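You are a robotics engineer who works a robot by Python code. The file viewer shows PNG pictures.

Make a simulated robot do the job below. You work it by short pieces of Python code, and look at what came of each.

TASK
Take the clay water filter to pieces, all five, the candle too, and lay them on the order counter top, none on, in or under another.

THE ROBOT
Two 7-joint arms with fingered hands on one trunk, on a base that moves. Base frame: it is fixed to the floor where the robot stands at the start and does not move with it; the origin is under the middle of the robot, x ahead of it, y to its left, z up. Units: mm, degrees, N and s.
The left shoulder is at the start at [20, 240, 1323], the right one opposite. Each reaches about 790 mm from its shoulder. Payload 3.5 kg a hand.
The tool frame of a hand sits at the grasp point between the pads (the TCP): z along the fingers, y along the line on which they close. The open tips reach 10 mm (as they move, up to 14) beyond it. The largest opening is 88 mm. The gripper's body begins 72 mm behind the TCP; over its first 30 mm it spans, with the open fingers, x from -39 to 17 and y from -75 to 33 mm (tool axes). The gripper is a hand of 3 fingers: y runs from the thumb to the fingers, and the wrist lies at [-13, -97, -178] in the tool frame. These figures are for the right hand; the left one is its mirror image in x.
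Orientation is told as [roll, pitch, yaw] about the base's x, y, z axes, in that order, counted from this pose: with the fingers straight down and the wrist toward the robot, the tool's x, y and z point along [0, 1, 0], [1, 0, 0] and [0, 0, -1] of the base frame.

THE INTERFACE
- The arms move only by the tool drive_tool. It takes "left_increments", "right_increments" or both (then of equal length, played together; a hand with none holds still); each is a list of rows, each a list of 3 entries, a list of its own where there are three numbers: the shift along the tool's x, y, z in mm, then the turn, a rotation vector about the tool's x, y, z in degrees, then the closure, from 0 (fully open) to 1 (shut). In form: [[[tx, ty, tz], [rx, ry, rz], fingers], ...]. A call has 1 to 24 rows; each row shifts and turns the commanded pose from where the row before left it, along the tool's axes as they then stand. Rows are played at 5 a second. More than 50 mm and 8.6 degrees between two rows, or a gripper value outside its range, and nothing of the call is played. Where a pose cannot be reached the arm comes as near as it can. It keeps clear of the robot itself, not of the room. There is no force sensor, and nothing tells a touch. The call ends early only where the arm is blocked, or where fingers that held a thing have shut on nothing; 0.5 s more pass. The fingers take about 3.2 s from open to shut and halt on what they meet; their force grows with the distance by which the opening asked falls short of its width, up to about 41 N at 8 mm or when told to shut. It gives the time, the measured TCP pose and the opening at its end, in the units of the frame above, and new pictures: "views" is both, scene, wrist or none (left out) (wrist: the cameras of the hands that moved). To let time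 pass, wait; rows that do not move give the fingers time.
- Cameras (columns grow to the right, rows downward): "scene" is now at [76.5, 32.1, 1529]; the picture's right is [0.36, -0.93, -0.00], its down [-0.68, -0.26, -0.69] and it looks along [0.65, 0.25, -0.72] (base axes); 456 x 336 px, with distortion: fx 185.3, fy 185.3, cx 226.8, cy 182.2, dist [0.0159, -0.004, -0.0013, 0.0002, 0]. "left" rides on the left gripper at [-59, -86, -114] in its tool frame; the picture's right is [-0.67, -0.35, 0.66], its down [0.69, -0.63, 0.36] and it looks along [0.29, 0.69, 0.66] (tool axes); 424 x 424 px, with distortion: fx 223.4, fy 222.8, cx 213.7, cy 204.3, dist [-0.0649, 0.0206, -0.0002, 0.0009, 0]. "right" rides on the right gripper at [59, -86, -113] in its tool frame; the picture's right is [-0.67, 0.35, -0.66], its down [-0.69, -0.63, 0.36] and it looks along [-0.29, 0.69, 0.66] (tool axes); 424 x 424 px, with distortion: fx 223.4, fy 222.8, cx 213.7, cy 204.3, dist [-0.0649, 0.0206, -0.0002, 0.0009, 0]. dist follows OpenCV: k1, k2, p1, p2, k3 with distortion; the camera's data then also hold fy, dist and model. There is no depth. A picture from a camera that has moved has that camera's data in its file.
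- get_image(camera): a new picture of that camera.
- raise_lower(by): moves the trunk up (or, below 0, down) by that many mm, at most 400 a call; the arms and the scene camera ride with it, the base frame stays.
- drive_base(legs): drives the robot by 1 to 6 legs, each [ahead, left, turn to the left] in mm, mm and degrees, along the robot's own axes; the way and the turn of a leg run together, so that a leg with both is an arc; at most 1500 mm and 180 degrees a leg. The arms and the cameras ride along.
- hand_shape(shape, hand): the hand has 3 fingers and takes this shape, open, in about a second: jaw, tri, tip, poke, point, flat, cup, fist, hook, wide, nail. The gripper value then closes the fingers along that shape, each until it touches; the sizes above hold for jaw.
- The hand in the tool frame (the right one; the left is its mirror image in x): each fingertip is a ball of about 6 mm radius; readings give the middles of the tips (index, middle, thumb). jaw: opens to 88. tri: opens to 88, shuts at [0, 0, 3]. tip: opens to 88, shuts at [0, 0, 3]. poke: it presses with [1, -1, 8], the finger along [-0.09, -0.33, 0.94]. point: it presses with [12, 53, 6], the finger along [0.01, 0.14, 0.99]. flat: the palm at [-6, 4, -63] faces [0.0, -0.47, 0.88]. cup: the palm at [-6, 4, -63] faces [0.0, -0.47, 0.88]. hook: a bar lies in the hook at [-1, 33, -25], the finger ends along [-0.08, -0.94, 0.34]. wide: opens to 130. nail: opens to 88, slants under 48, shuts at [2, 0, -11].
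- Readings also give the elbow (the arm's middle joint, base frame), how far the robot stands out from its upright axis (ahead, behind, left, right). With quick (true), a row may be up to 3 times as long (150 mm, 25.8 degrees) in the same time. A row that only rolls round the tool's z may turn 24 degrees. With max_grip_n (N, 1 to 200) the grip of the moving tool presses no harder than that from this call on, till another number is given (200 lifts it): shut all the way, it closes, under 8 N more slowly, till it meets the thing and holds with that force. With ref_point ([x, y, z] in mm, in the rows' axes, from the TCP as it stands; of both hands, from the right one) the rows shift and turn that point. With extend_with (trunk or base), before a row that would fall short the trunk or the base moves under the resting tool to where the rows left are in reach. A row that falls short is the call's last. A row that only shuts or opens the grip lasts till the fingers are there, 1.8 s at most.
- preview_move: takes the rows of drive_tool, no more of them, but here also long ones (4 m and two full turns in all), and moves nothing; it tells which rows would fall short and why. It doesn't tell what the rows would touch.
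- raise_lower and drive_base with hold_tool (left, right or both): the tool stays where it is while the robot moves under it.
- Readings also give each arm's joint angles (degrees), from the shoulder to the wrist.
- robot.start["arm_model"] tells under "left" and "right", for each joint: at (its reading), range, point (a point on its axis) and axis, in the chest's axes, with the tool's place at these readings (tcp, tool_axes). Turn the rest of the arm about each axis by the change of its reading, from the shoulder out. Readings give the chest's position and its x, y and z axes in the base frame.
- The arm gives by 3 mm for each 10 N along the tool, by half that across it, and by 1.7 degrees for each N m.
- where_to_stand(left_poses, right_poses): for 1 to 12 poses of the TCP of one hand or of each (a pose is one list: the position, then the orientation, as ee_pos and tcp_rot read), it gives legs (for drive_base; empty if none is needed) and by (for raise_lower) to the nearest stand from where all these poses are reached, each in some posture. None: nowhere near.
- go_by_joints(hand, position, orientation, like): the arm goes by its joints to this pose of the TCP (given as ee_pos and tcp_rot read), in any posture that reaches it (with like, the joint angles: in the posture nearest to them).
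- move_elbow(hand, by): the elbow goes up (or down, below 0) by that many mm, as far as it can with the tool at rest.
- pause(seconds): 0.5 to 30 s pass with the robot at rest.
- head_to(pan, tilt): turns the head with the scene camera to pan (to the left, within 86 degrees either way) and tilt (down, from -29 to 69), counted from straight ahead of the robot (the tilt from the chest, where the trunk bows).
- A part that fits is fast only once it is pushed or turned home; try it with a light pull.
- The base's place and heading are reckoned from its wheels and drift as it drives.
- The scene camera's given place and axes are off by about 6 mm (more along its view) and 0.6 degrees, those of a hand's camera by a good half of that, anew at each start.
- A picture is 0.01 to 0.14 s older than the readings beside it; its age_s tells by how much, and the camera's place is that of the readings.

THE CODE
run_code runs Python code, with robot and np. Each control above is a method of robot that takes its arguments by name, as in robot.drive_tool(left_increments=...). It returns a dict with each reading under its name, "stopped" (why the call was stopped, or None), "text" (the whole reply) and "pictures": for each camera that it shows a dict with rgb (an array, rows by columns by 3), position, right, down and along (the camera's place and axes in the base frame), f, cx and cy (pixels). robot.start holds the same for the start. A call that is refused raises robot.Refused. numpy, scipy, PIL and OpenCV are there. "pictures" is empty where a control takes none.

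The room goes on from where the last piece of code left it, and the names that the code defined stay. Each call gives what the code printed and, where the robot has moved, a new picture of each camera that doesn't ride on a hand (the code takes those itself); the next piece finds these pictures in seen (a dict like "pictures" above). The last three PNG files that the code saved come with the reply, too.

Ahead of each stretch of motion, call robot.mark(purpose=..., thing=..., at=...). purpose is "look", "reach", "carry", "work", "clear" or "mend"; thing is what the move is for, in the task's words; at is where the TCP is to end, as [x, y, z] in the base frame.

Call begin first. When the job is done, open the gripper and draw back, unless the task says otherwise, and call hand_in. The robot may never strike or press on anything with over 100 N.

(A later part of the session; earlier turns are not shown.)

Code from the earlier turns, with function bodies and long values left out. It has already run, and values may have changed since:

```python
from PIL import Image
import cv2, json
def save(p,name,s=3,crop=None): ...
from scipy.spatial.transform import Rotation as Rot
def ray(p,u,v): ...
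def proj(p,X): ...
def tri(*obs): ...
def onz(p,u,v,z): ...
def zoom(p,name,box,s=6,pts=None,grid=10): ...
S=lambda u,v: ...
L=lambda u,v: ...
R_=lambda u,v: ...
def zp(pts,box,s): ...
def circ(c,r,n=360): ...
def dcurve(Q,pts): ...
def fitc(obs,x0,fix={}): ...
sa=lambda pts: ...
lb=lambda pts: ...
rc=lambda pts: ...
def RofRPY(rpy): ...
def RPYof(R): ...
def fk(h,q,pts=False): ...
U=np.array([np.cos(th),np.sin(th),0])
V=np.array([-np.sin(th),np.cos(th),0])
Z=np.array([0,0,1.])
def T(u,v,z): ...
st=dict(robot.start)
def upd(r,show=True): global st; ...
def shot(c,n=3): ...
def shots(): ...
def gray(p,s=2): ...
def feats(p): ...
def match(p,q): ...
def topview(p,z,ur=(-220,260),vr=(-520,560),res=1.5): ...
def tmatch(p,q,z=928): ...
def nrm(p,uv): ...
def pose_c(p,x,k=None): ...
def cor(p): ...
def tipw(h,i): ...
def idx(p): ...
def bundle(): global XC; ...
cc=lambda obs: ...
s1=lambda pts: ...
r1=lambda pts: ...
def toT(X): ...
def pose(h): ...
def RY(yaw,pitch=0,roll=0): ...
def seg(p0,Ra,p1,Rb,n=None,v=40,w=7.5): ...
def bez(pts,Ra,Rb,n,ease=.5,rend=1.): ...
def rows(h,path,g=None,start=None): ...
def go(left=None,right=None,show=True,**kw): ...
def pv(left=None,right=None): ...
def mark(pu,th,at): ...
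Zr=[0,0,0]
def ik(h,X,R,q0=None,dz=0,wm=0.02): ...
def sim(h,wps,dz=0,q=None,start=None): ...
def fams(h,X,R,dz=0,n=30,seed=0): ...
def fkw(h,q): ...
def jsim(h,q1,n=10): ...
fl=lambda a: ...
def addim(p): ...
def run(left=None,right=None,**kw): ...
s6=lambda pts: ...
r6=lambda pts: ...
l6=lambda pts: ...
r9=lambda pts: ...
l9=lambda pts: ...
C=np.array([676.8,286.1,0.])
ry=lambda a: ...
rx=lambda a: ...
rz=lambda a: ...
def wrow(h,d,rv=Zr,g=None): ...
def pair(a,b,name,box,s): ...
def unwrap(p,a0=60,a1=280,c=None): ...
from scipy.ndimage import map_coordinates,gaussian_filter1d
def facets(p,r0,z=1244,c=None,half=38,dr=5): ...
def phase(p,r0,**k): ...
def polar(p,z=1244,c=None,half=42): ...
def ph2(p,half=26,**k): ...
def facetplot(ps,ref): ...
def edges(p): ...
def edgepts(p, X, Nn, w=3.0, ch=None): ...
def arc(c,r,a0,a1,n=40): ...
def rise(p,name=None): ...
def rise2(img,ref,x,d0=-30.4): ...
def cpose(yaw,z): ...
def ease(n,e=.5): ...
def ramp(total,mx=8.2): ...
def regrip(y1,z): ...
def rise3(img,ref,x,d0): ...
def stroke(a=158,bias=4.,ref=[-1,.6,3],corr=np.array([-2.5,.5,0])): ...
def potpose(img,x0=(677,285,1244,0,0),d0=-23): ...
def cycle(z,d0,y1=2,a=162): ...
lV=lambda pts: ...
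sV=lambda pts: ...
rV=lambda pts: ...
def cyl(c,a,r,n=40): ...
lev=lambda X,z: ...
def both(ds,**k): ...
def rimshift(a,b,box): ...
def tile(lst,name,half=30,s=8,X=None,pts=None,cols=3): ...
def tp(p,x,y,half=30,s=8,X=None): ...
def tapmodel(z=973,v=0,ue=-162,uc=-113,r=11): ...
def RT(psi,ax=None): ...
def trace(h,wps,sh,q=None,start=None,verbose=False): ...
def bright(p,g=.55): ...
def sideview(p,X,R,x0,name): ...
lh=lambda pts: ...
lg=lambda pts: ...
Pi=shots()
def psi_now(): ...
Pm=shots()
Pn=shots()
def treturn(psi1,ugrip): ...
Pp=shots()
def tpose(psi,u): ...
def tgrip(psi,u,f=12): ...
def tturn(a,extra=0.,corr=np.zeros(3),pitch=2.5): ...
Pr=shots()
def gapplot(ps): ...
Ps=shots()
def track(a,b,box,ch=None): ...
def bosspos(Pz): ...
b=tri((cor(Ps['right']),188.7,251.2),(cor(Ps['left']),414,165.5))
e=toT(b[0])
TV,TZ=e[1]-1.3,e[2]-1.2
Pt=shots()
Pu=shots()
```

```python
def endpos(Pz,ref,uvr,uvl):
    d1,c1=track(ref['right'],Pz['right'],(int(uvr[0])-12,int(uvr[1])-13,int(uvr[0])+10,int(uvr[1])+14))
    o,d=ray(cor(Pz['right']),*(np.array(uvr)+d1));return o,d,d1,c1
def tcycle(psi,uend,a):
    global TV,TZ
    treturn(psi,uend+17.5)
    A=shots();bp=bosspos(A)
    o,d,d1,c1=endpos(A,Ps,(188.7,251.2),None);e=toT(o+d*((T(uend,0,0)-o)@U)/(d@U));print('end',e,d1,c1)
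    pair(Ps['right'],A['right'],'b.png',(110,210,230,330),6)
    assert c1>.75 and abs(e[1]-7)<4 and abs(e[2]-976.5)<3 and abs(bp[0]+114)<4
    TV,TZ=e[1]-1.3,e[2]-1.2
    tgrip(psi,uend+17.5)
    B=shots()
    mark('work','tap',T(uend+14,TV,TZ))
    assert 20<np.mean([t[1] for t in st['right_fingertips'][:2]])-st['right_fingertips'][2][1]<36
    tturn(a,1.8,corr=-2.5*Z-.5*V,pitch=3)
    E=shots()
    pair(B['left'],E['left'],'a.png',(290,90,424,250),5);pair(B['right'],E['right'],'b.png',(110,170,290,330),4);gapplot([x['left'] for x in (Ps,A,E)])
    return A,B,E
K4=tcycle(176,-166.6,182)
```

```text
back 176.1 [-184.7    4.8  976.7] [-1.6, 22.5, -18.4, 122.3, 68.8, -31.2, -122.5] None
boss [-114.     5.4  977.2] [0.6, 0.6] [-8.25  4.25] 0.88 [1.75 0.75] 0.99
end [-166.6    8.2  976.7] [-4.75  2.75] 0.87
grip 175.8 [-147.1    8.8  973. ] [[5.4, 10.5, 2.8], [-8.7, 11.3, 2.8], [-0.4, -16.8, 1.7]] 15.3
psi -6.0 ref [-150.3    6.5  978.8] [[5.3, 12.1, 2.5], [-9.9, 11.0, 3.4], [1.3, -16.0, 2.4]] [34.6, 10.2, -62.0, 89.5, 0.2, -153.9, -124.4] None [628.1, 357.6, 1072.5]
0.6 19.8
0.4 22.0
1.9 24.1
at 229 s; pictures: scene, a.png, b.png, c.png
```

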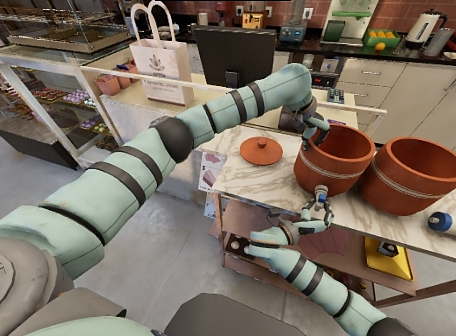

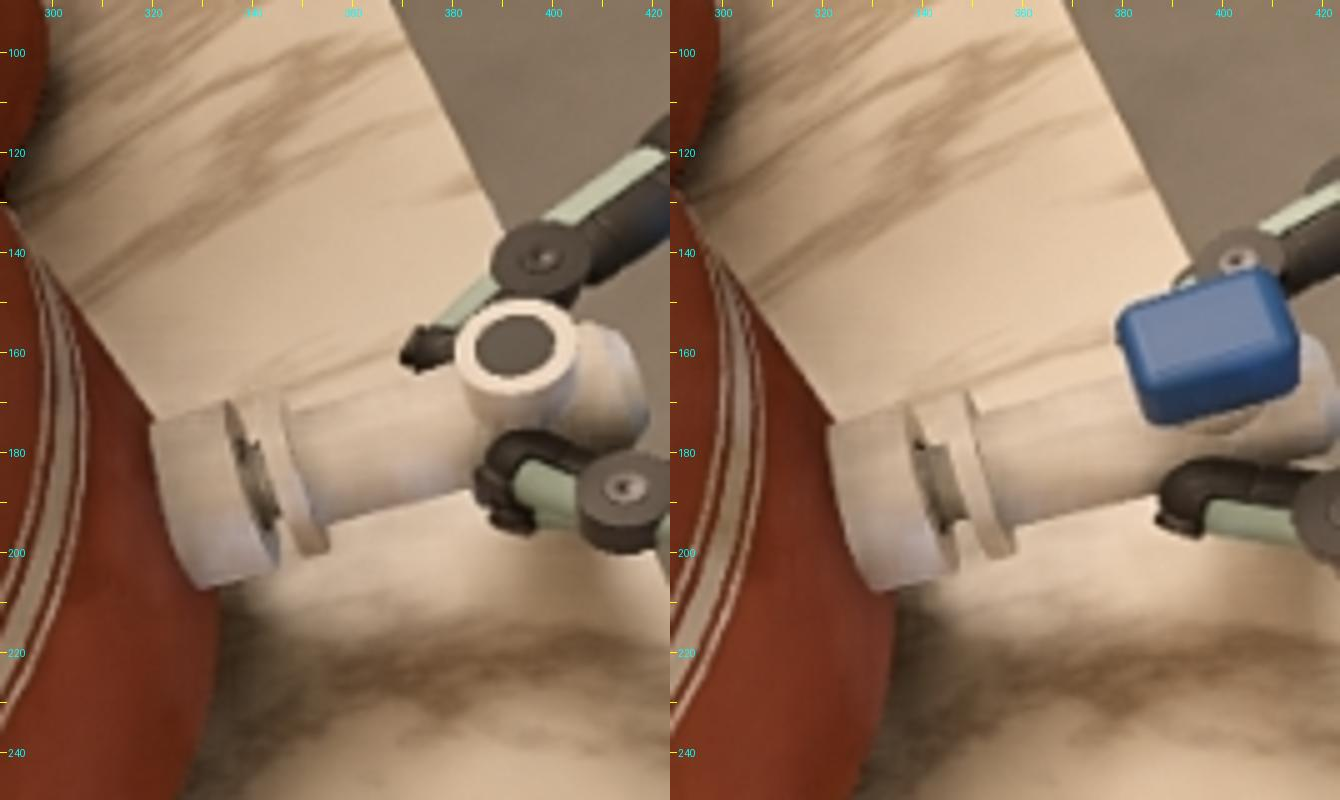

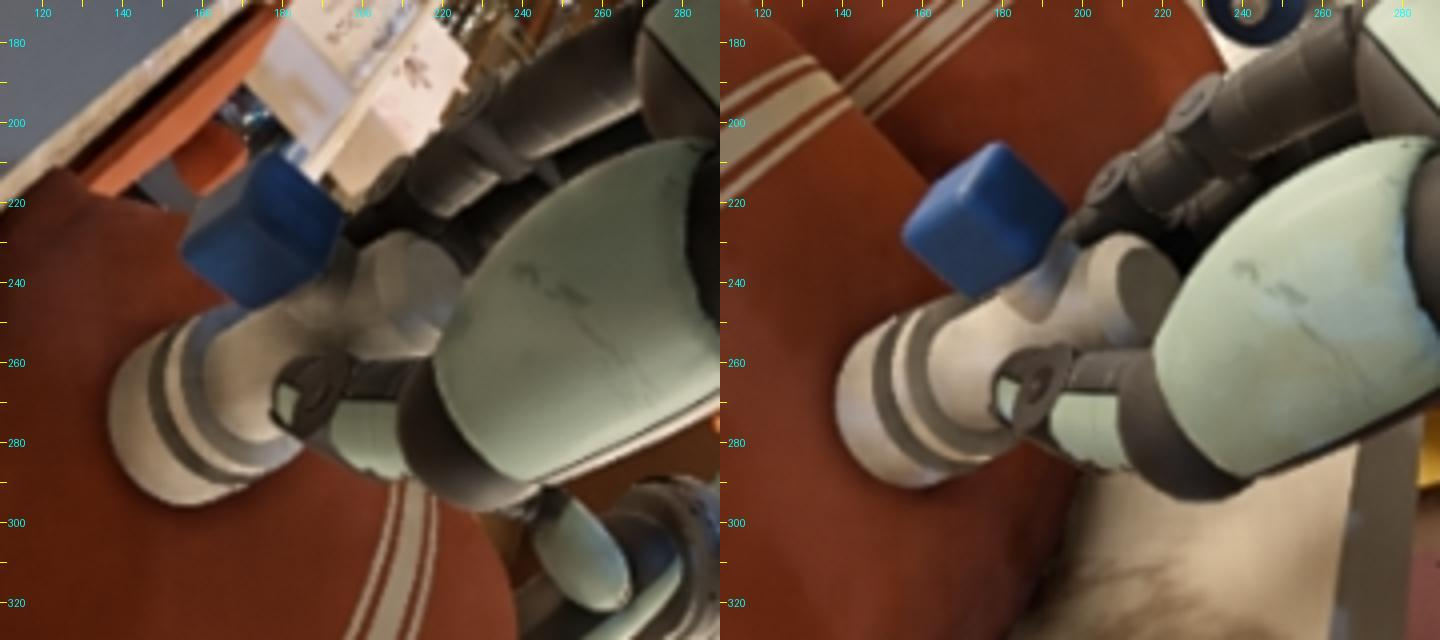

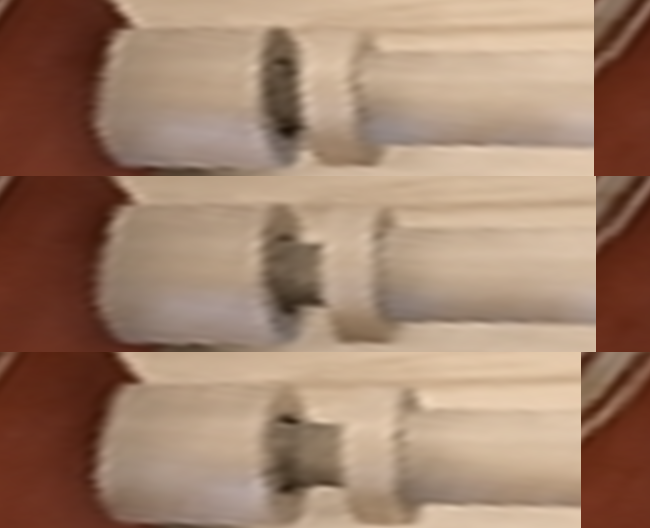

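```python
K5=tcycle(177,-169,183)
```

```text
back 177.1 [-186.9    6.3  973.7] [-0.9, 26.2, -21.5, 122.7, 64.2, -25.5, -118.6] None
boss [-117.     5.5  975.7] [0.6, 0.6] [-8.75  4.75] 0.81 [4.   0.75] 0.98
end [-169.    10.6  975.4] [-4.25  2.  ] 0.89
grip 177.0 [-151.    10.2  975.7] [[4.4, 10.4, 3.5], [-8.4, 9.9, 2.4], [0.6, -17.6, 2.3]] 16.7
psi -5.9 ref [-154.3    6.8  977.1] [[5.7, 10.7, 2.6], [-10.8, 10.2, 3.9], [-0.5, -16.9, 2.0]] [33.0, 9.2, -60.8, 89.6, -4.4, -151.4, -127.1] None [628.4, 357.3, 1072.7]
0.6 19.8
2.3 24.1
3.5 26.0
at 244 s; pictures: scene, a.png, b.png, c.png
```

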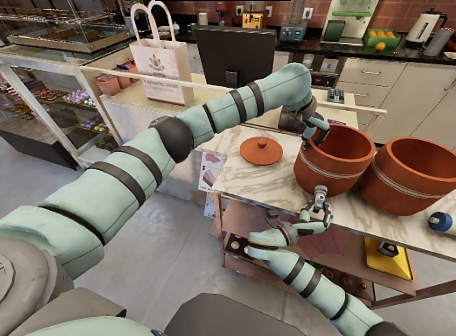

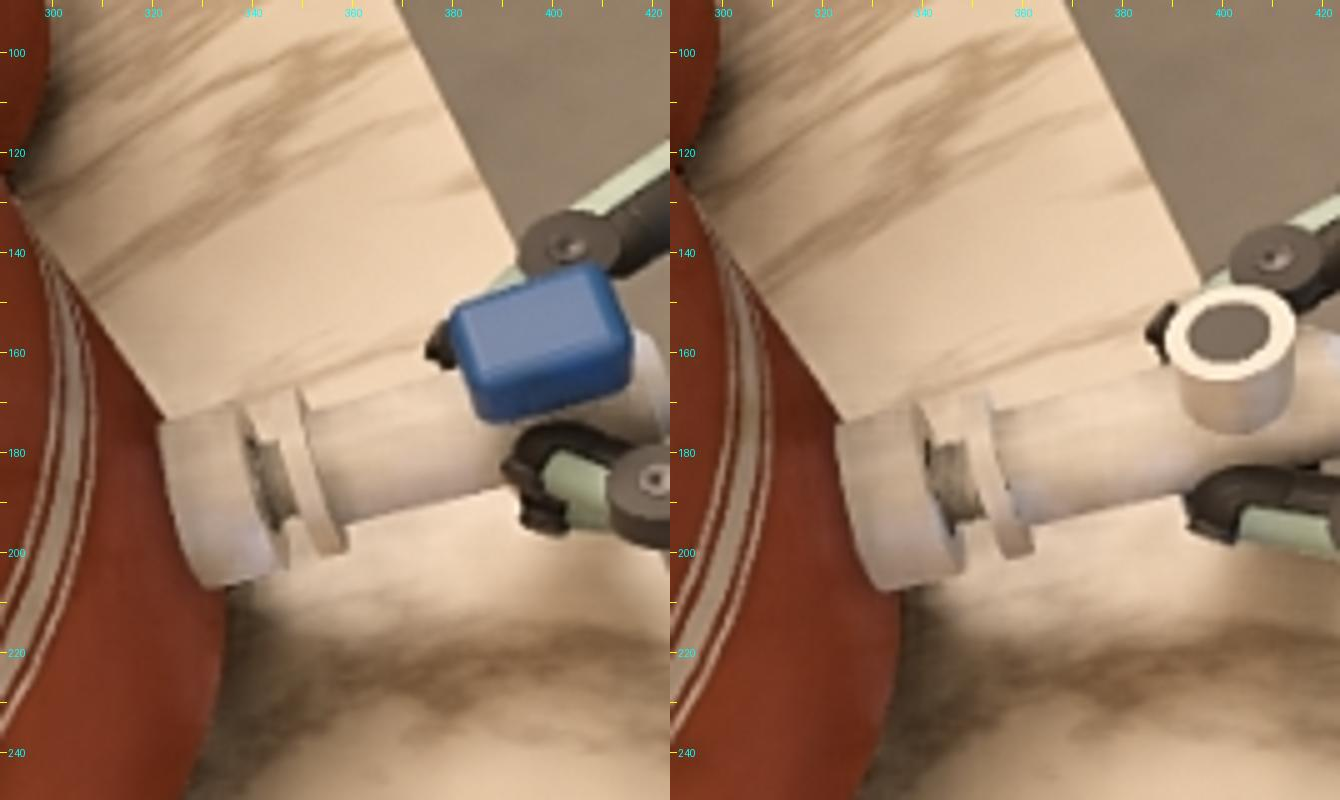

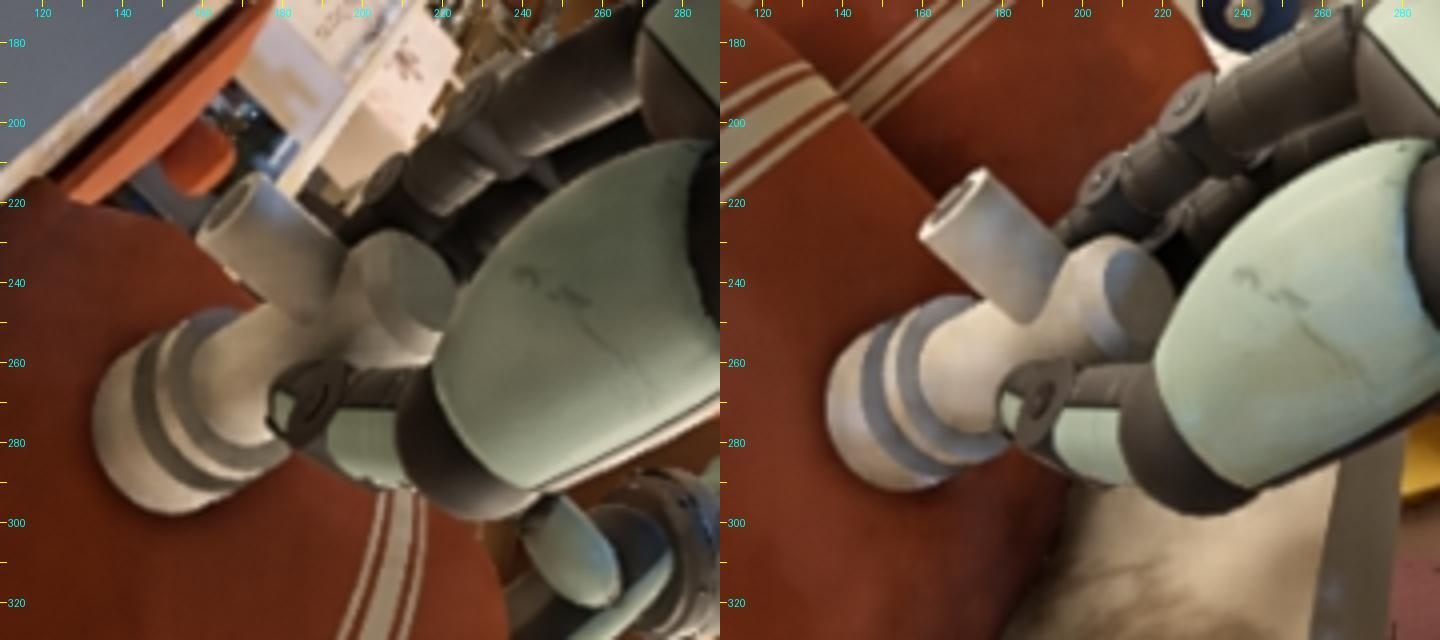

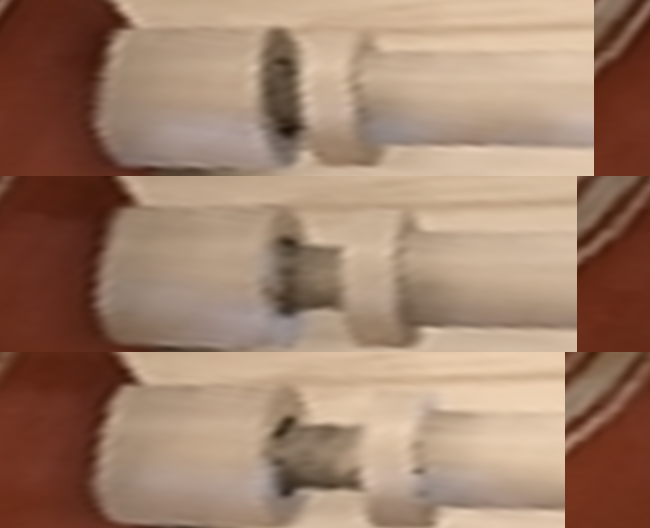

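```python
def tcycle(psi,uend,a,gap,extra=2.5):
    global TV,TZ
    treturn(psi,uend+17.5)
    A=shots();bp=bosspos(A);u2=bp[0]-51.2-(gap-3.05);print('uend',u2);assert abs(u2-uend)<3.5;uend=(u2+uend)/2
    o,d,d1,c1=endpos(A,Ps,(188.7,251.2),None);e=toT(o+d*((T(uend,0,0)-o)@U)/(d@U));print('end',e,d1,c1)
    pair(Ps['right'],A['right'],'b.png',(110,210,230,330),6)
    assert c1>.75 and abs(e[1]-8)<4 and abs(e[2]-975.5)<3.5
    TV,TZ=e[1]-1.5,e[2]-.8
    tgrip(psi,uend+19)
    B=shots()
    mark('work','tap',T(uend+14,TV,TZ))
    assert 20<np.mean([t[1] for t in st['right_fingertips'][:2]])-st['right_fingertips'][2][1]<36
    tturn(a,extra,corr=-2.5*Z,pitch=3)
    E=shots()
    pair(B['left'],E['left'],'a.png',(290,90,424,250),5);pair(B['right'],E['right'],'b.png',(110,170,290,330),4);gapplot([x['left'] for x in (Ps,A,E)])
    return A,B,E
TV=7.5
K6=tcycle(179,-173.8,186,7.55)
```

```text
back 179.1 [-191.5    5.7  975.4] [-1.5, 27.3, -22.5, 122.5, 67.3, -21.9, -122.1] None
boss [-117.5    6.6  976.5] [0.4, 0.4] [-11.25   3.5 ] 0.8 [5.   0.75] 0.97
uend -173.2
end [-173.5   10.6  975.7] [-5.25  0.25] 0.89
grip 179.1 [-152.2   10.9  975.4] [[5.1, 11.3, 3.3], [-9.1, 11.3, 3.8], [0.8, -16.7, 3.2]] 13.3
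psi -7.1 ref [-158.7    9.4  975.6] [[5.2, 10.0, 3.4], [-9.1, 11.3, 3.8], [-3.5, -17.0, 2.6]] [32.6, 9.1, -61.4, 89.4, -5.1, -151.8, -127.3] None [626.5, 357.7, 1072.6]
0.6 19.8
3.3 26.0
4.4 20.3
at 259 s; pictures: scene, a.png, b.png, c.png
```

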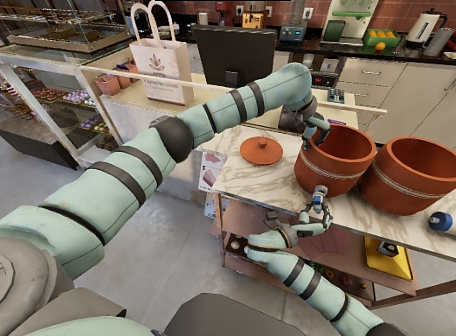

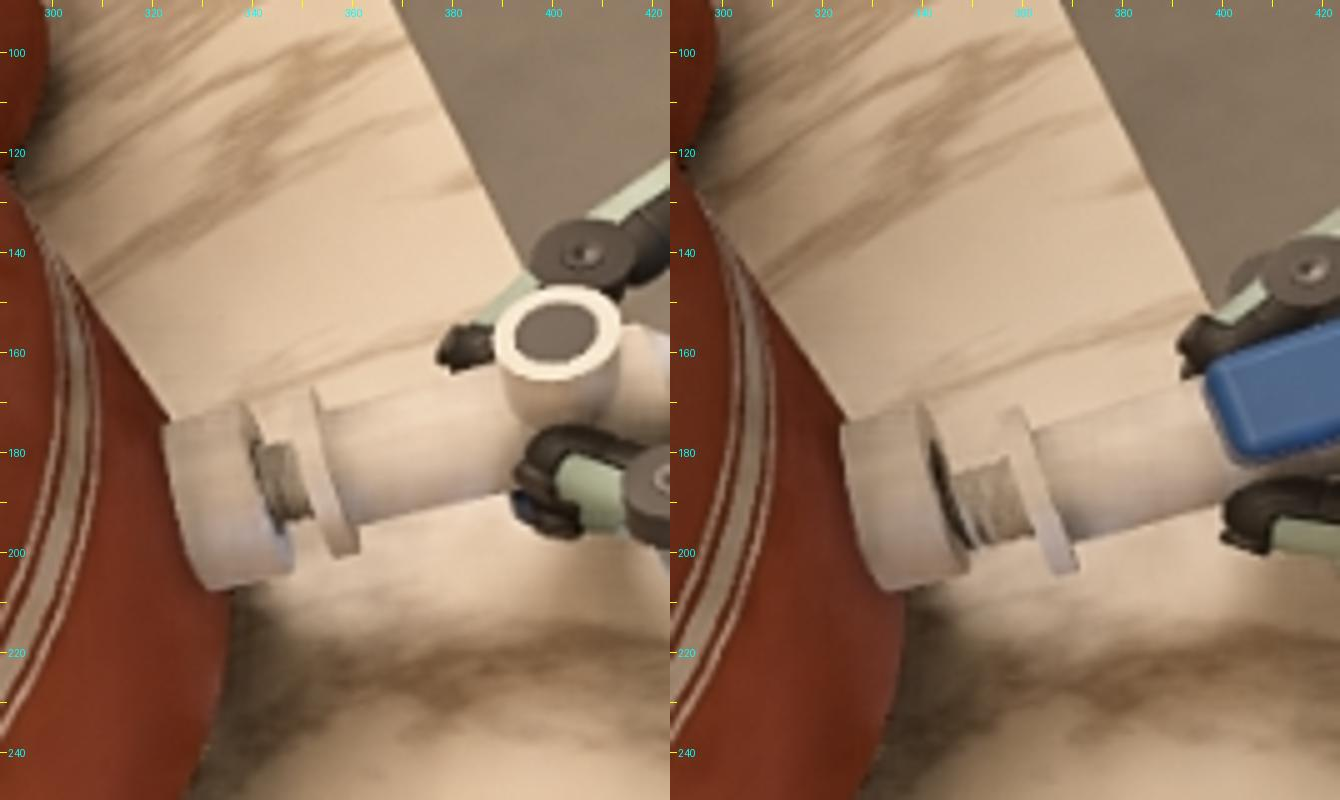

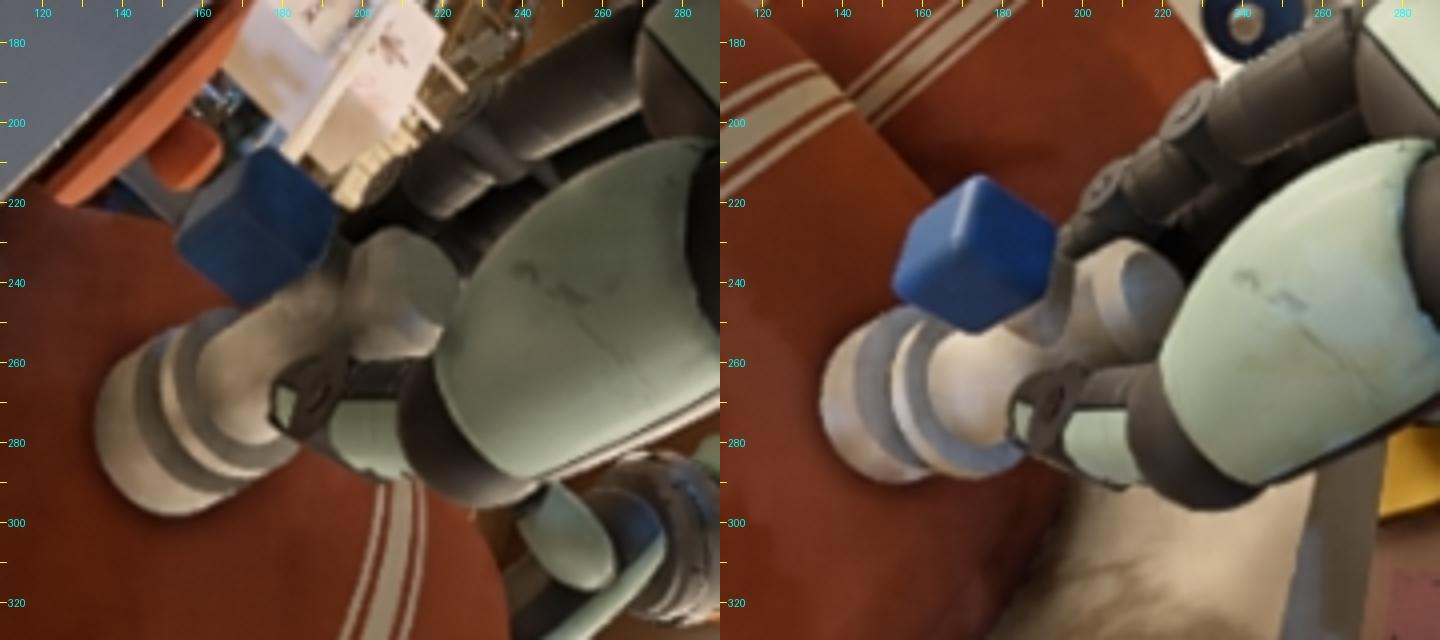

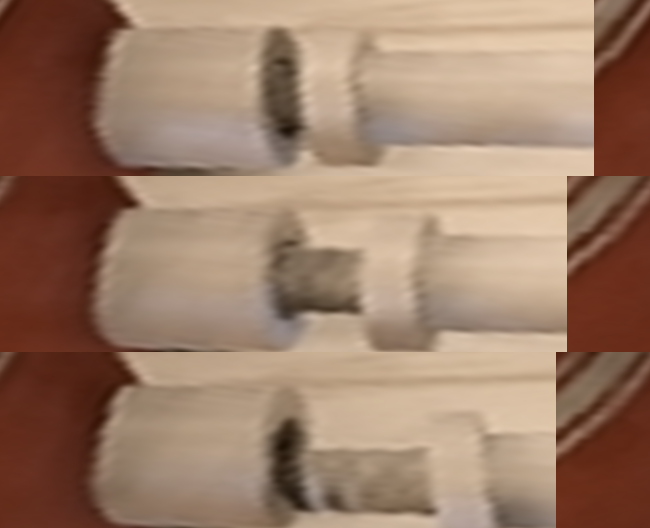

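```python
E=K6[2]
fc=tri((cor(E['right']),171,268),(cor(E['left']),364.5,187.5));print('flange',toT(fc[0]),fc[1])
p,R=pose('right');g0=p+R@np.array([-.5,-2.5,3]);ax=fc[0]-g0;print(toT(g0),np.linalg.norm(ax),toT(C+ax/np.linalg.norm(ax)*100))
Rp=rz(20)@Rot.from_rotvec(21*V,degrees=True).as_matrix()@R
GP=T(-112,-168,951.5);Xp=GP-Rp@np.array([-.5,-2.5,3])
path=[(p-5*U,R),(p-14*U,R)]+bez([p-14*U,p-40*U-30*V,T(-190,-185,990),Xp+35*Z,Xp+14*Z],R,Rp,11,.6)
mark('carry','tap',Xp)
run(right=rows('right',path));print(st['right_fingertips'])
Pv=shots();zoom(Pv['left'],'a.png',(260,30,400,170),6);pair(E['right'],Pv['right'],'b.png',(110,170,290,330),4);zoom(Pv['scene'],'c.png',(330,170,440,270),7)
```

```text
flange [-128.3   14.1  972.7] [0.6, 0.6]
[-158.4   11.8  974.5] 30.187926955747088 [99.5  7.6 -5.9]
t 261.8 stopped: None
left [627.6, 355.6, 1072.8] [-0.3, 0.1, -54.7] gap 0.5 q [82.9, 23.5, -51.3, 61.9, 101.5, -79.1, 11.5] elb [359.9, 617.7, 1195.4]
right [577.6, 102.9, 967.9] [70.1, -9.6, -69.8] gap 12.2 q [41.4, 60.0, -70.9, 117.4, 11.7, -111.4, -146.6] elb [281.8, -112.3, 1096.8]
[[5.2, 10.0, 3.4], [-8.7, 10.3, 4.1], [-0.1, -18.6, 2.1]]
at 262 s; pictures: scene, a.png, b.png, c.png
```

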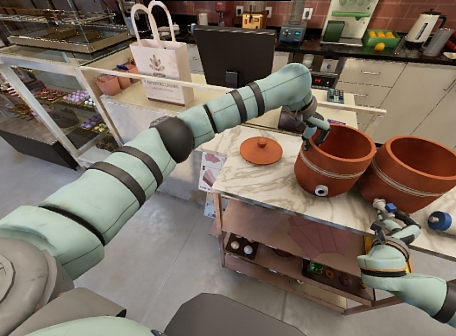

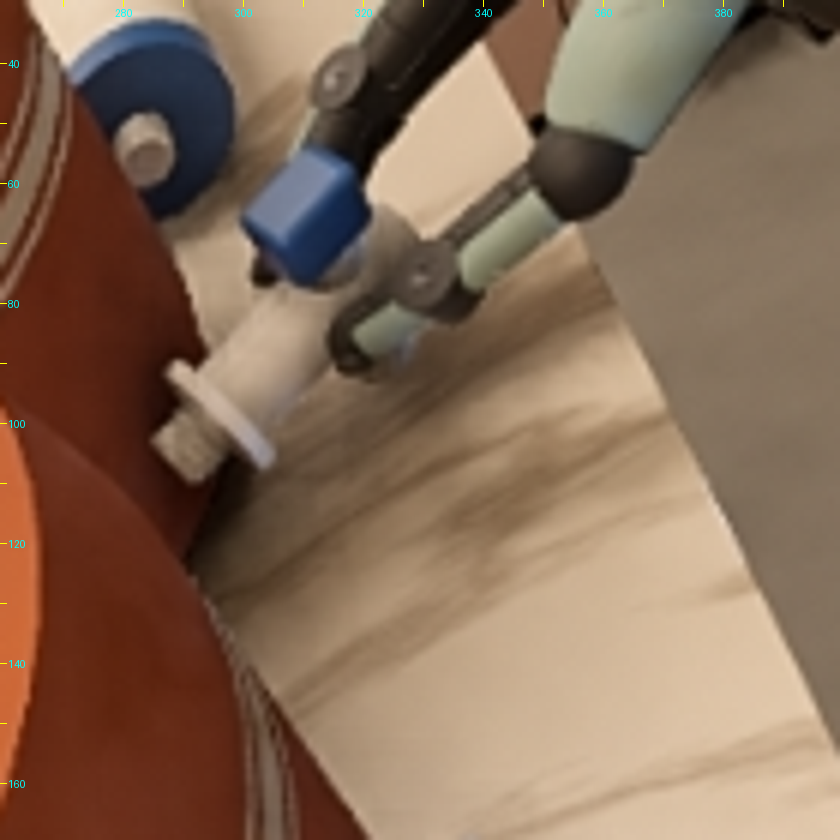

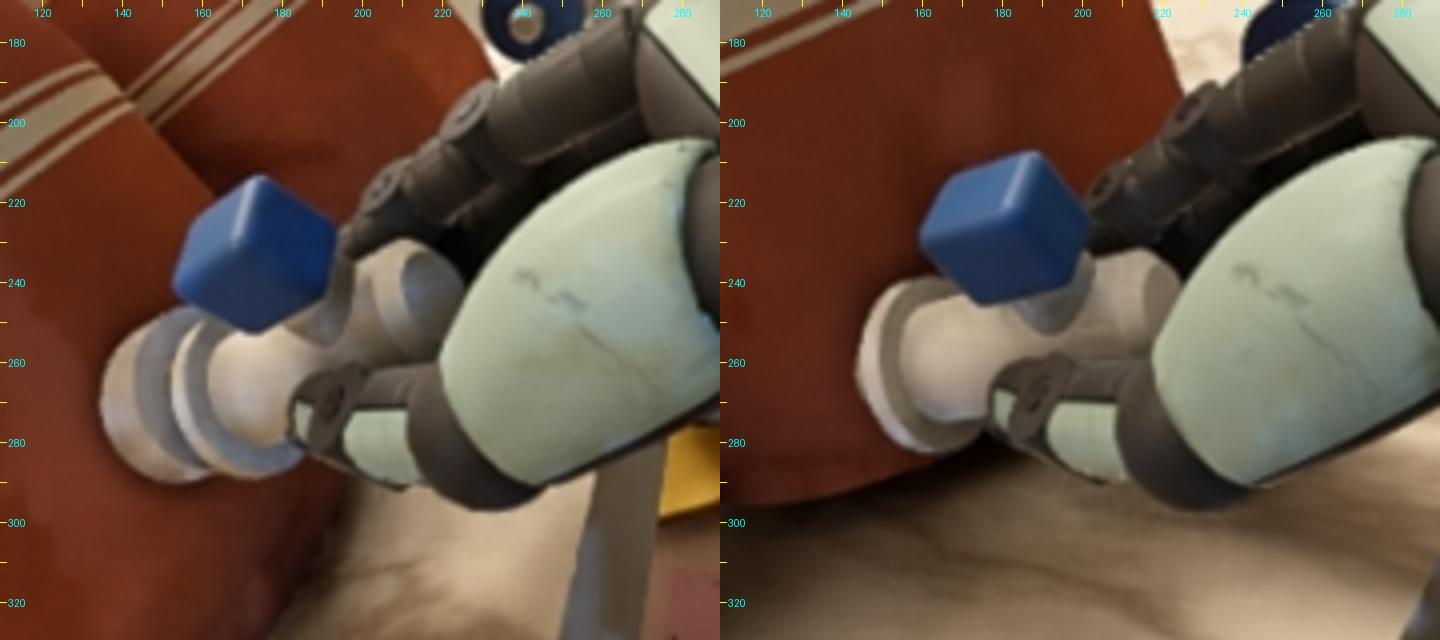

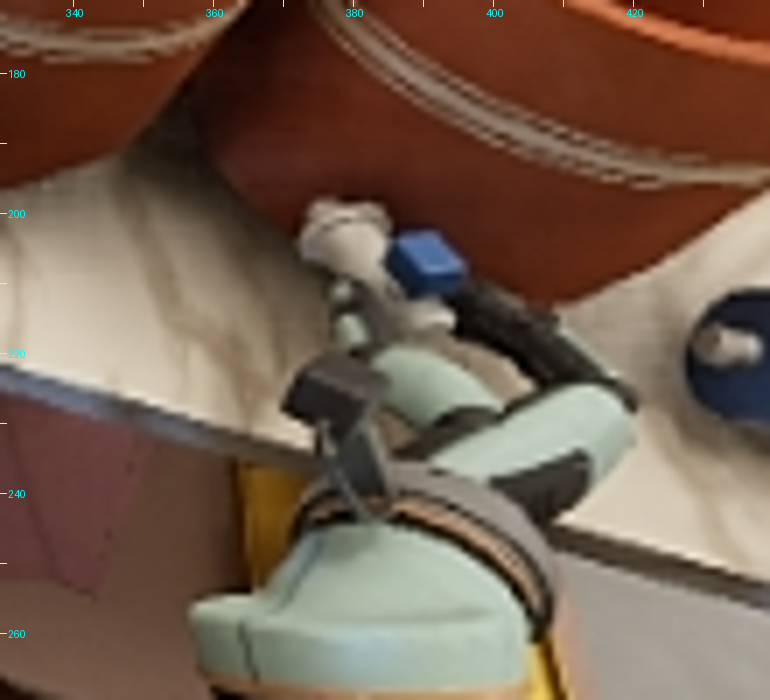

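```python
fc=tri((cor(Pv['right']),163.3,260),(cor(Pv['left']),297,97.5));bc=tri((cor(Pv['right']),180.3,226.3),(cor(Pv['left']),310.5,65.3))
print(toT(fc[0]),fc[1],toT(bc[0]),bc[1])
p,R=pose('right');g0=p+R@np.array([0,-3.5,3]);print(toT(g0))
ax=fc[0]-g0;ax/=np.linalg.norm(ax);up=bc[0]-fc[0];stn=up@ax;up-=stn*ax;print('axis',toT(C+100*ax),'station',stn,'up',toT(C+up),np.linalg.norm(up));up/=np.linalg.norm(up)
def lows(Rr,dz):
    f=lambda X:(X-g0)@Rr.T+g0+dz*Z
    return [round(f(x)[:,2].min(),1) for x in (cyl(fc[0]+2*ax,ax,15),cyl(fc[0]+16*ax,ax,6.5),cyl(fc[0]-36*ax-29*up,up,7.5))]
hx=np.cross(Z,ax);hx/=np.linalg.norm(hx)
for a in (0,8,12,16): print(a,lows(Rot.from_rotvec(a*hx,degrees=True).as_matrix(),0))
# table height as this camera pair sees it
for z in (919,921,923,925):
    A1,_=topview(cor(Pv['left']),z,(-165,-70),(-150,-30),.5);B1,_=topview(cor(Pv['right']),z,(-165,-70),(-150,-30),.5)
A1,_=topview(cor(Pv['left']),921,(-180,-30),(-260,-30),.5);B1,_=topview(cor(Pv['right']),921,(-180,-30),(-260,-30),.5)
Image.fromarray(np.hstack([A1,B1])).save('a.png')
```

```text
[ -87.7 -156.1  963.1] [0.3, 0.3] [-118.2 -163.6  991.1] [0.1, 0.1]
[-114.7 -168.8  966.3]
axis [ 90.   42.3 -10.7] station -33.625103558719644 up [-0.2  6.7 24.4] 25.293525073927135
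0 [np.float64(948.0), np.float64(954.9), np.float64(937.0)]
8 [np.float64(944.0), np.float64(948.8), np.float64(938.0)]
12 [np.float64(942.1), np.float64(945.8), np.float64(938.6)]
16 [np.float64(940.4), np.float64(943.0), np.float64(939.2)]
at 262 s; pictures: a.png
```

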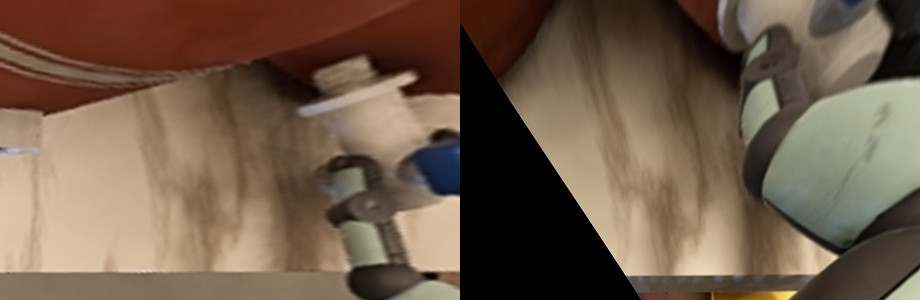

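```python
gT=np.array([0,-3.5,3]);path=[]
for a,dz in ((4,2),(9,6),(13,10),(15,13.5),(15,16),(15,17.5)):
    Rr=Rot.from_rotvec(a*hx,degrees=True).as_matrix()@R;path.append((g0-dz*Z-Rr@gT,Rr))
run(right=rows('right',path));p,R=pose('right');print(toT(p+R@gT),st['right_fingertips'])
Pw=shots();zoom(Pw['left'],'a.png',(260,30,400,170),6);pair(Pv['right'],Pw['right'],'b.png',(110,170,290,330),4)
```

```text
t 263.4 stopped: None
left [627.8, 355.7, 1072.8] [-0.3, 0.1, -54.7] gap 0.5 q [82.8, 23.6, -51.3, 62.2, 101.5, -79.1, 11.7] elb [361.4, 620.8, 1193.6]
right [580.9, 105.3, 951.2] [55.2, -11.8, -67.0] gap 11.1 q [45.1, 60.2, -70.5, 117.7, 25.3, -112.2, -158.7] elb [294.1, -108.2, 1112.0]
[-111.7 -166.9  948.8] [[5.3, 10.8, 3.0], [-8.7, 10.3, 4.1], [0.6, -16.7, 2.1]]
at 263 s; pictures: scene, a.png, b.png
```

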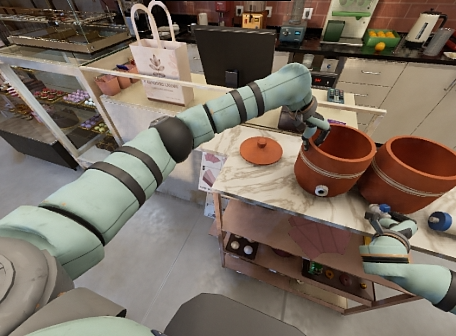

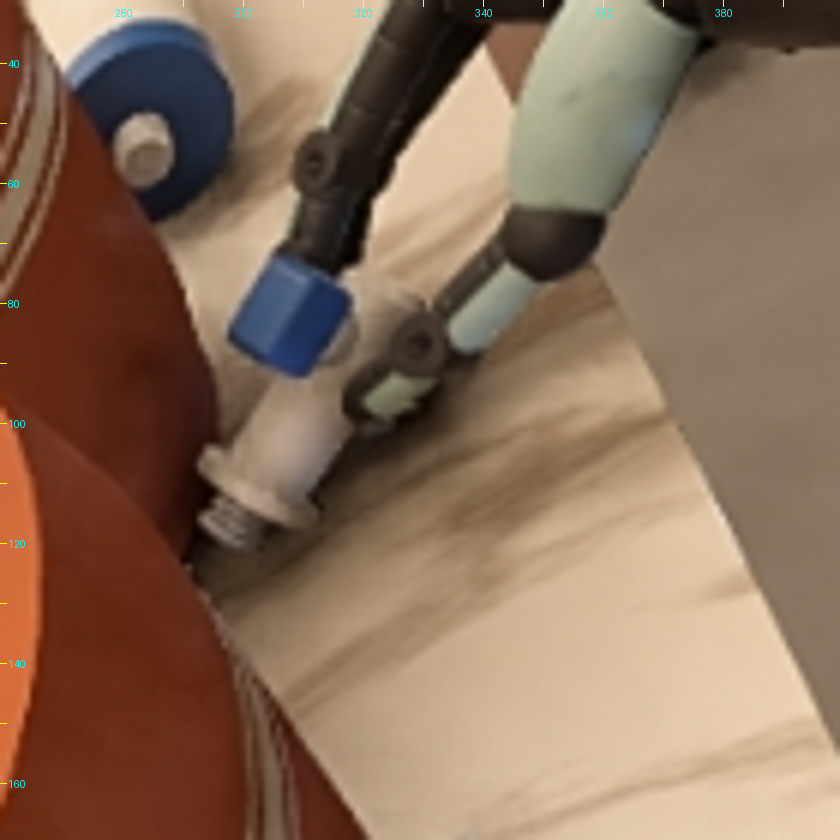

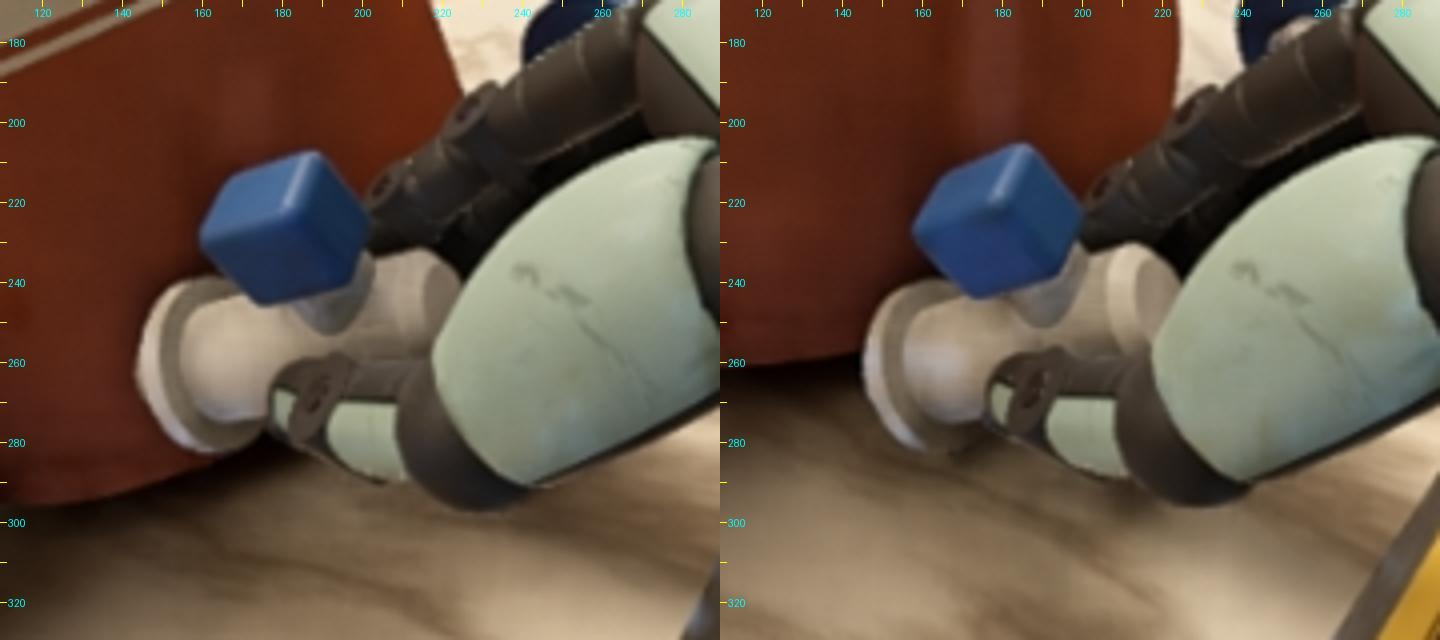

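```python
mark('clear','tap',pose('right')[0]+20*hx)
gs=np.linspace(.84,.04,12);sh=[0,0,0,0,1,1.5,2,2.5,3,3,3,3,1]
run(right=[wrow('right',s*hx-.2*s*Z,g=float(g)) for g,s in zip(list(gs)+[.04],sh)]);print(st['right_fingertips'],[toT(tipw('right',i)) for i in range(3)])
Px=shots();zoom(Px['left'],'a.png',(260,30,400,170),6);zoom(Px['right'],'b.png',(90,170,310,380),4)
```

```text
t 267.1 stopped: None
left [627.7, 355.6, 1072.9] [-0.3, 0.1, -54.7] gap 0.4 q [82.8, 23.6, -51.3, 62.3, 101.5, -79.1, 11.8] elb [361.4, 620.8, 1193.6]
right [570.8, 121.3, 946.8] [55.1, -11.7, -67.0] gap 81.2 q [43.9, 57.1, -70.1, 118.3, 25.9, -116.6, -157.7] elb [294.8, -97.9, 1095.9]
[[4.8, 48.3, 2.8], [-10.8, 48.0, 3.8], [-0.2, -47.1, 1.9]] [array([-102.8, -196.8,  958.9]), array([-109.8, -201.6,  945.7]), array([-133.9, -109.5,  936. ])]
at 267 s; pictures: scene, a.png, b.png
```

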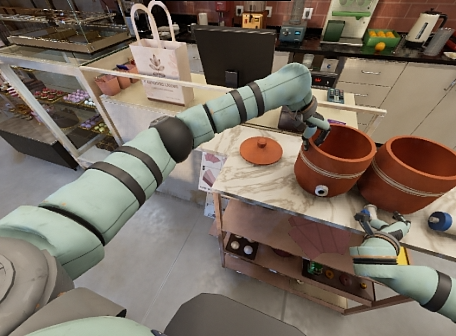

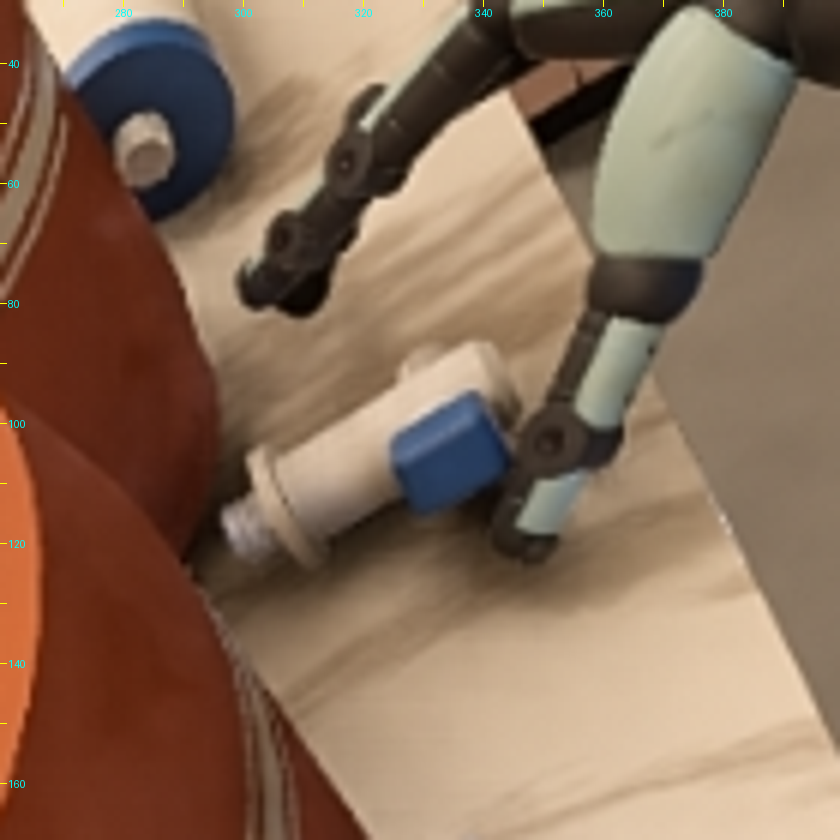

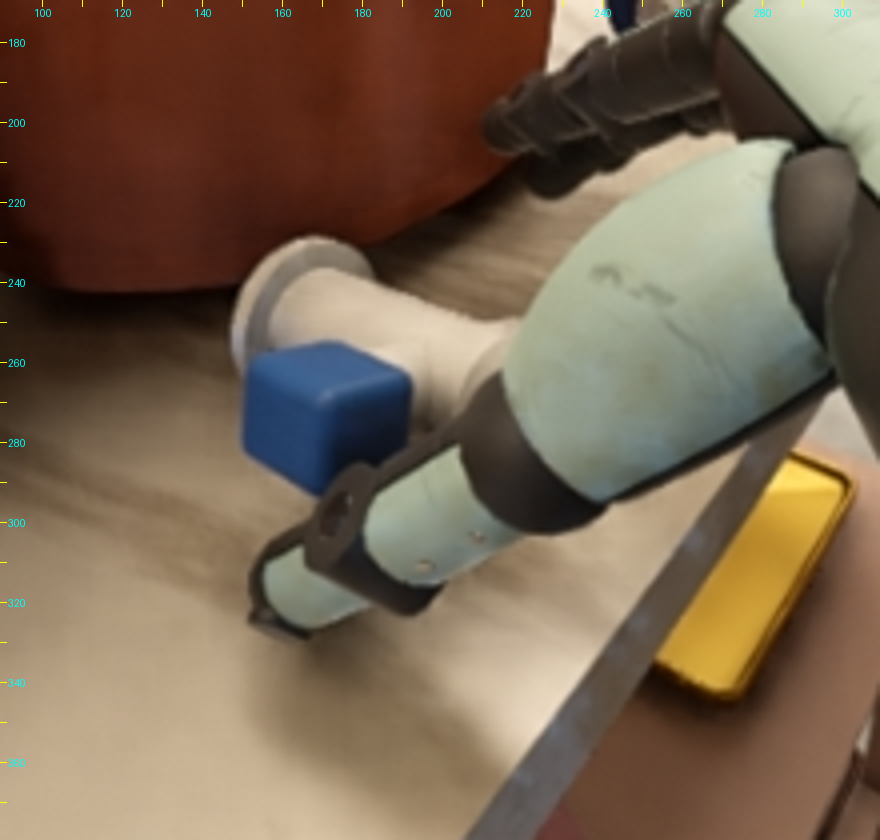

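```python
bc=tri((cor(Px['right']),171,273),(cor(Px['left']),334,105));print('button',toT(bc[0]),bc[1])
p,R=pose('right');p1=p+11*hx-3*U
end=T(-215,-165,1075)
mark('clear','tap',end)
path=[(p+3*hx,R),(p+7*hx-1*U,R),(p1,R)]+bez([p1,p1+45*Z+8*hx-12*U,end],R,R,8,.8)
run(right=rows('right',path))
Py=shots();zoom(Py['left'],'a.png',(260,30,400,170),6)
p,R=pose('left');mark('clear','lower pot',T(-130,170,1190))
go(left=[[Zr,Zr,float(g)] for g in (.92,.85,.78,.71,.64,.58,.55,.55)],show=False);print(st['left_finger_gap'])
p,R=pose('left')
run(left=rows('left',[(p+10*Z,R),(p+28*Z,R),(p+50*Z,R)]+bez([p+50*Z,p+100*Z,T(-130,170,1190)],R,R,6,.4)))
Pz=shots();save(Pz['left'],'b.png',2);save(Pz['right'],'c.png',2)
```

```text
button [-125.1 -125.5  949.3] [0.5, 0.5]
Traceback (most recent call last):
  File "code89", line 7, in <module>
    run(right=rows('right',path))
    ~~~^^^^^^^^^^^^^^^^^^^^^^^^^^
  File "code16", line 7, in run
    if 'fall short' in t or 'every row is in reach' not in t: raise RuntimeError(t)
                                                              ^^^^^^^^^^^^^^^^^^^^^
RuntimeError: right hand would fall short: row 10, 11 (row 10: joint 4, 7 at its end (1 is at the shoulder); short by 19.0 mm and 0.0 degrees; the last pose is in reach with the trunk moved by 50.0 mm; with extend_with the robot looks for a place from which the rows are in reach)
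right fingertips at the last pose, as now bent (base frame): [[502.0, 61.0, 1087.0], [496.0, 56.0, 1074.0], [462.0, 145.0, 1063.0]]
at 267 s; pictures: scene
```

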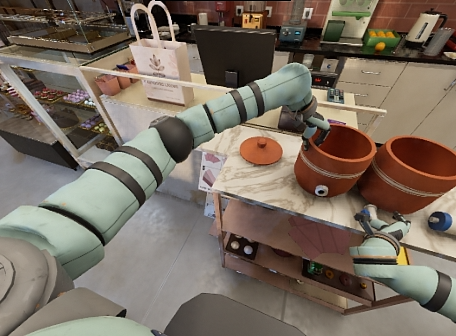

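```python
p,R=pose('right');mark('clear','tap',p+16*hx-5*Z)
run(right=rows('right',[(p+s*hx-d*Z,R) for s,d in ((1.5,1.5),(3,3),(5,4),(7,5),(10,5),(13,5),(17,5))]))
Py=shots();zoom(Py['left'],'a.png',(260,30,400,170),6);zoom(Py['right'],'b.png',(90,170,310,380),4)
```

```text
t 268.9 stopped: None
left [627.7, 355.6, 1072.9] [-0.3, 0.1, -54.7] gap 0.4 q [82.8, 23.6, -51.3, 62.3, 101.5, -79.1, 11.8] elb [361.4, 620.8, 1193.6]
right [563.0, 135.9, 941.8] [55.1, -11.7, -67.0] gap 81.5 q [42.8, 54.2, -69.7, 118.5, 26.1, -120.3, -156.9] elb [296.3, -88.5, 1084.8]
at 269 s; pictures: scene, a.png, b.png
```

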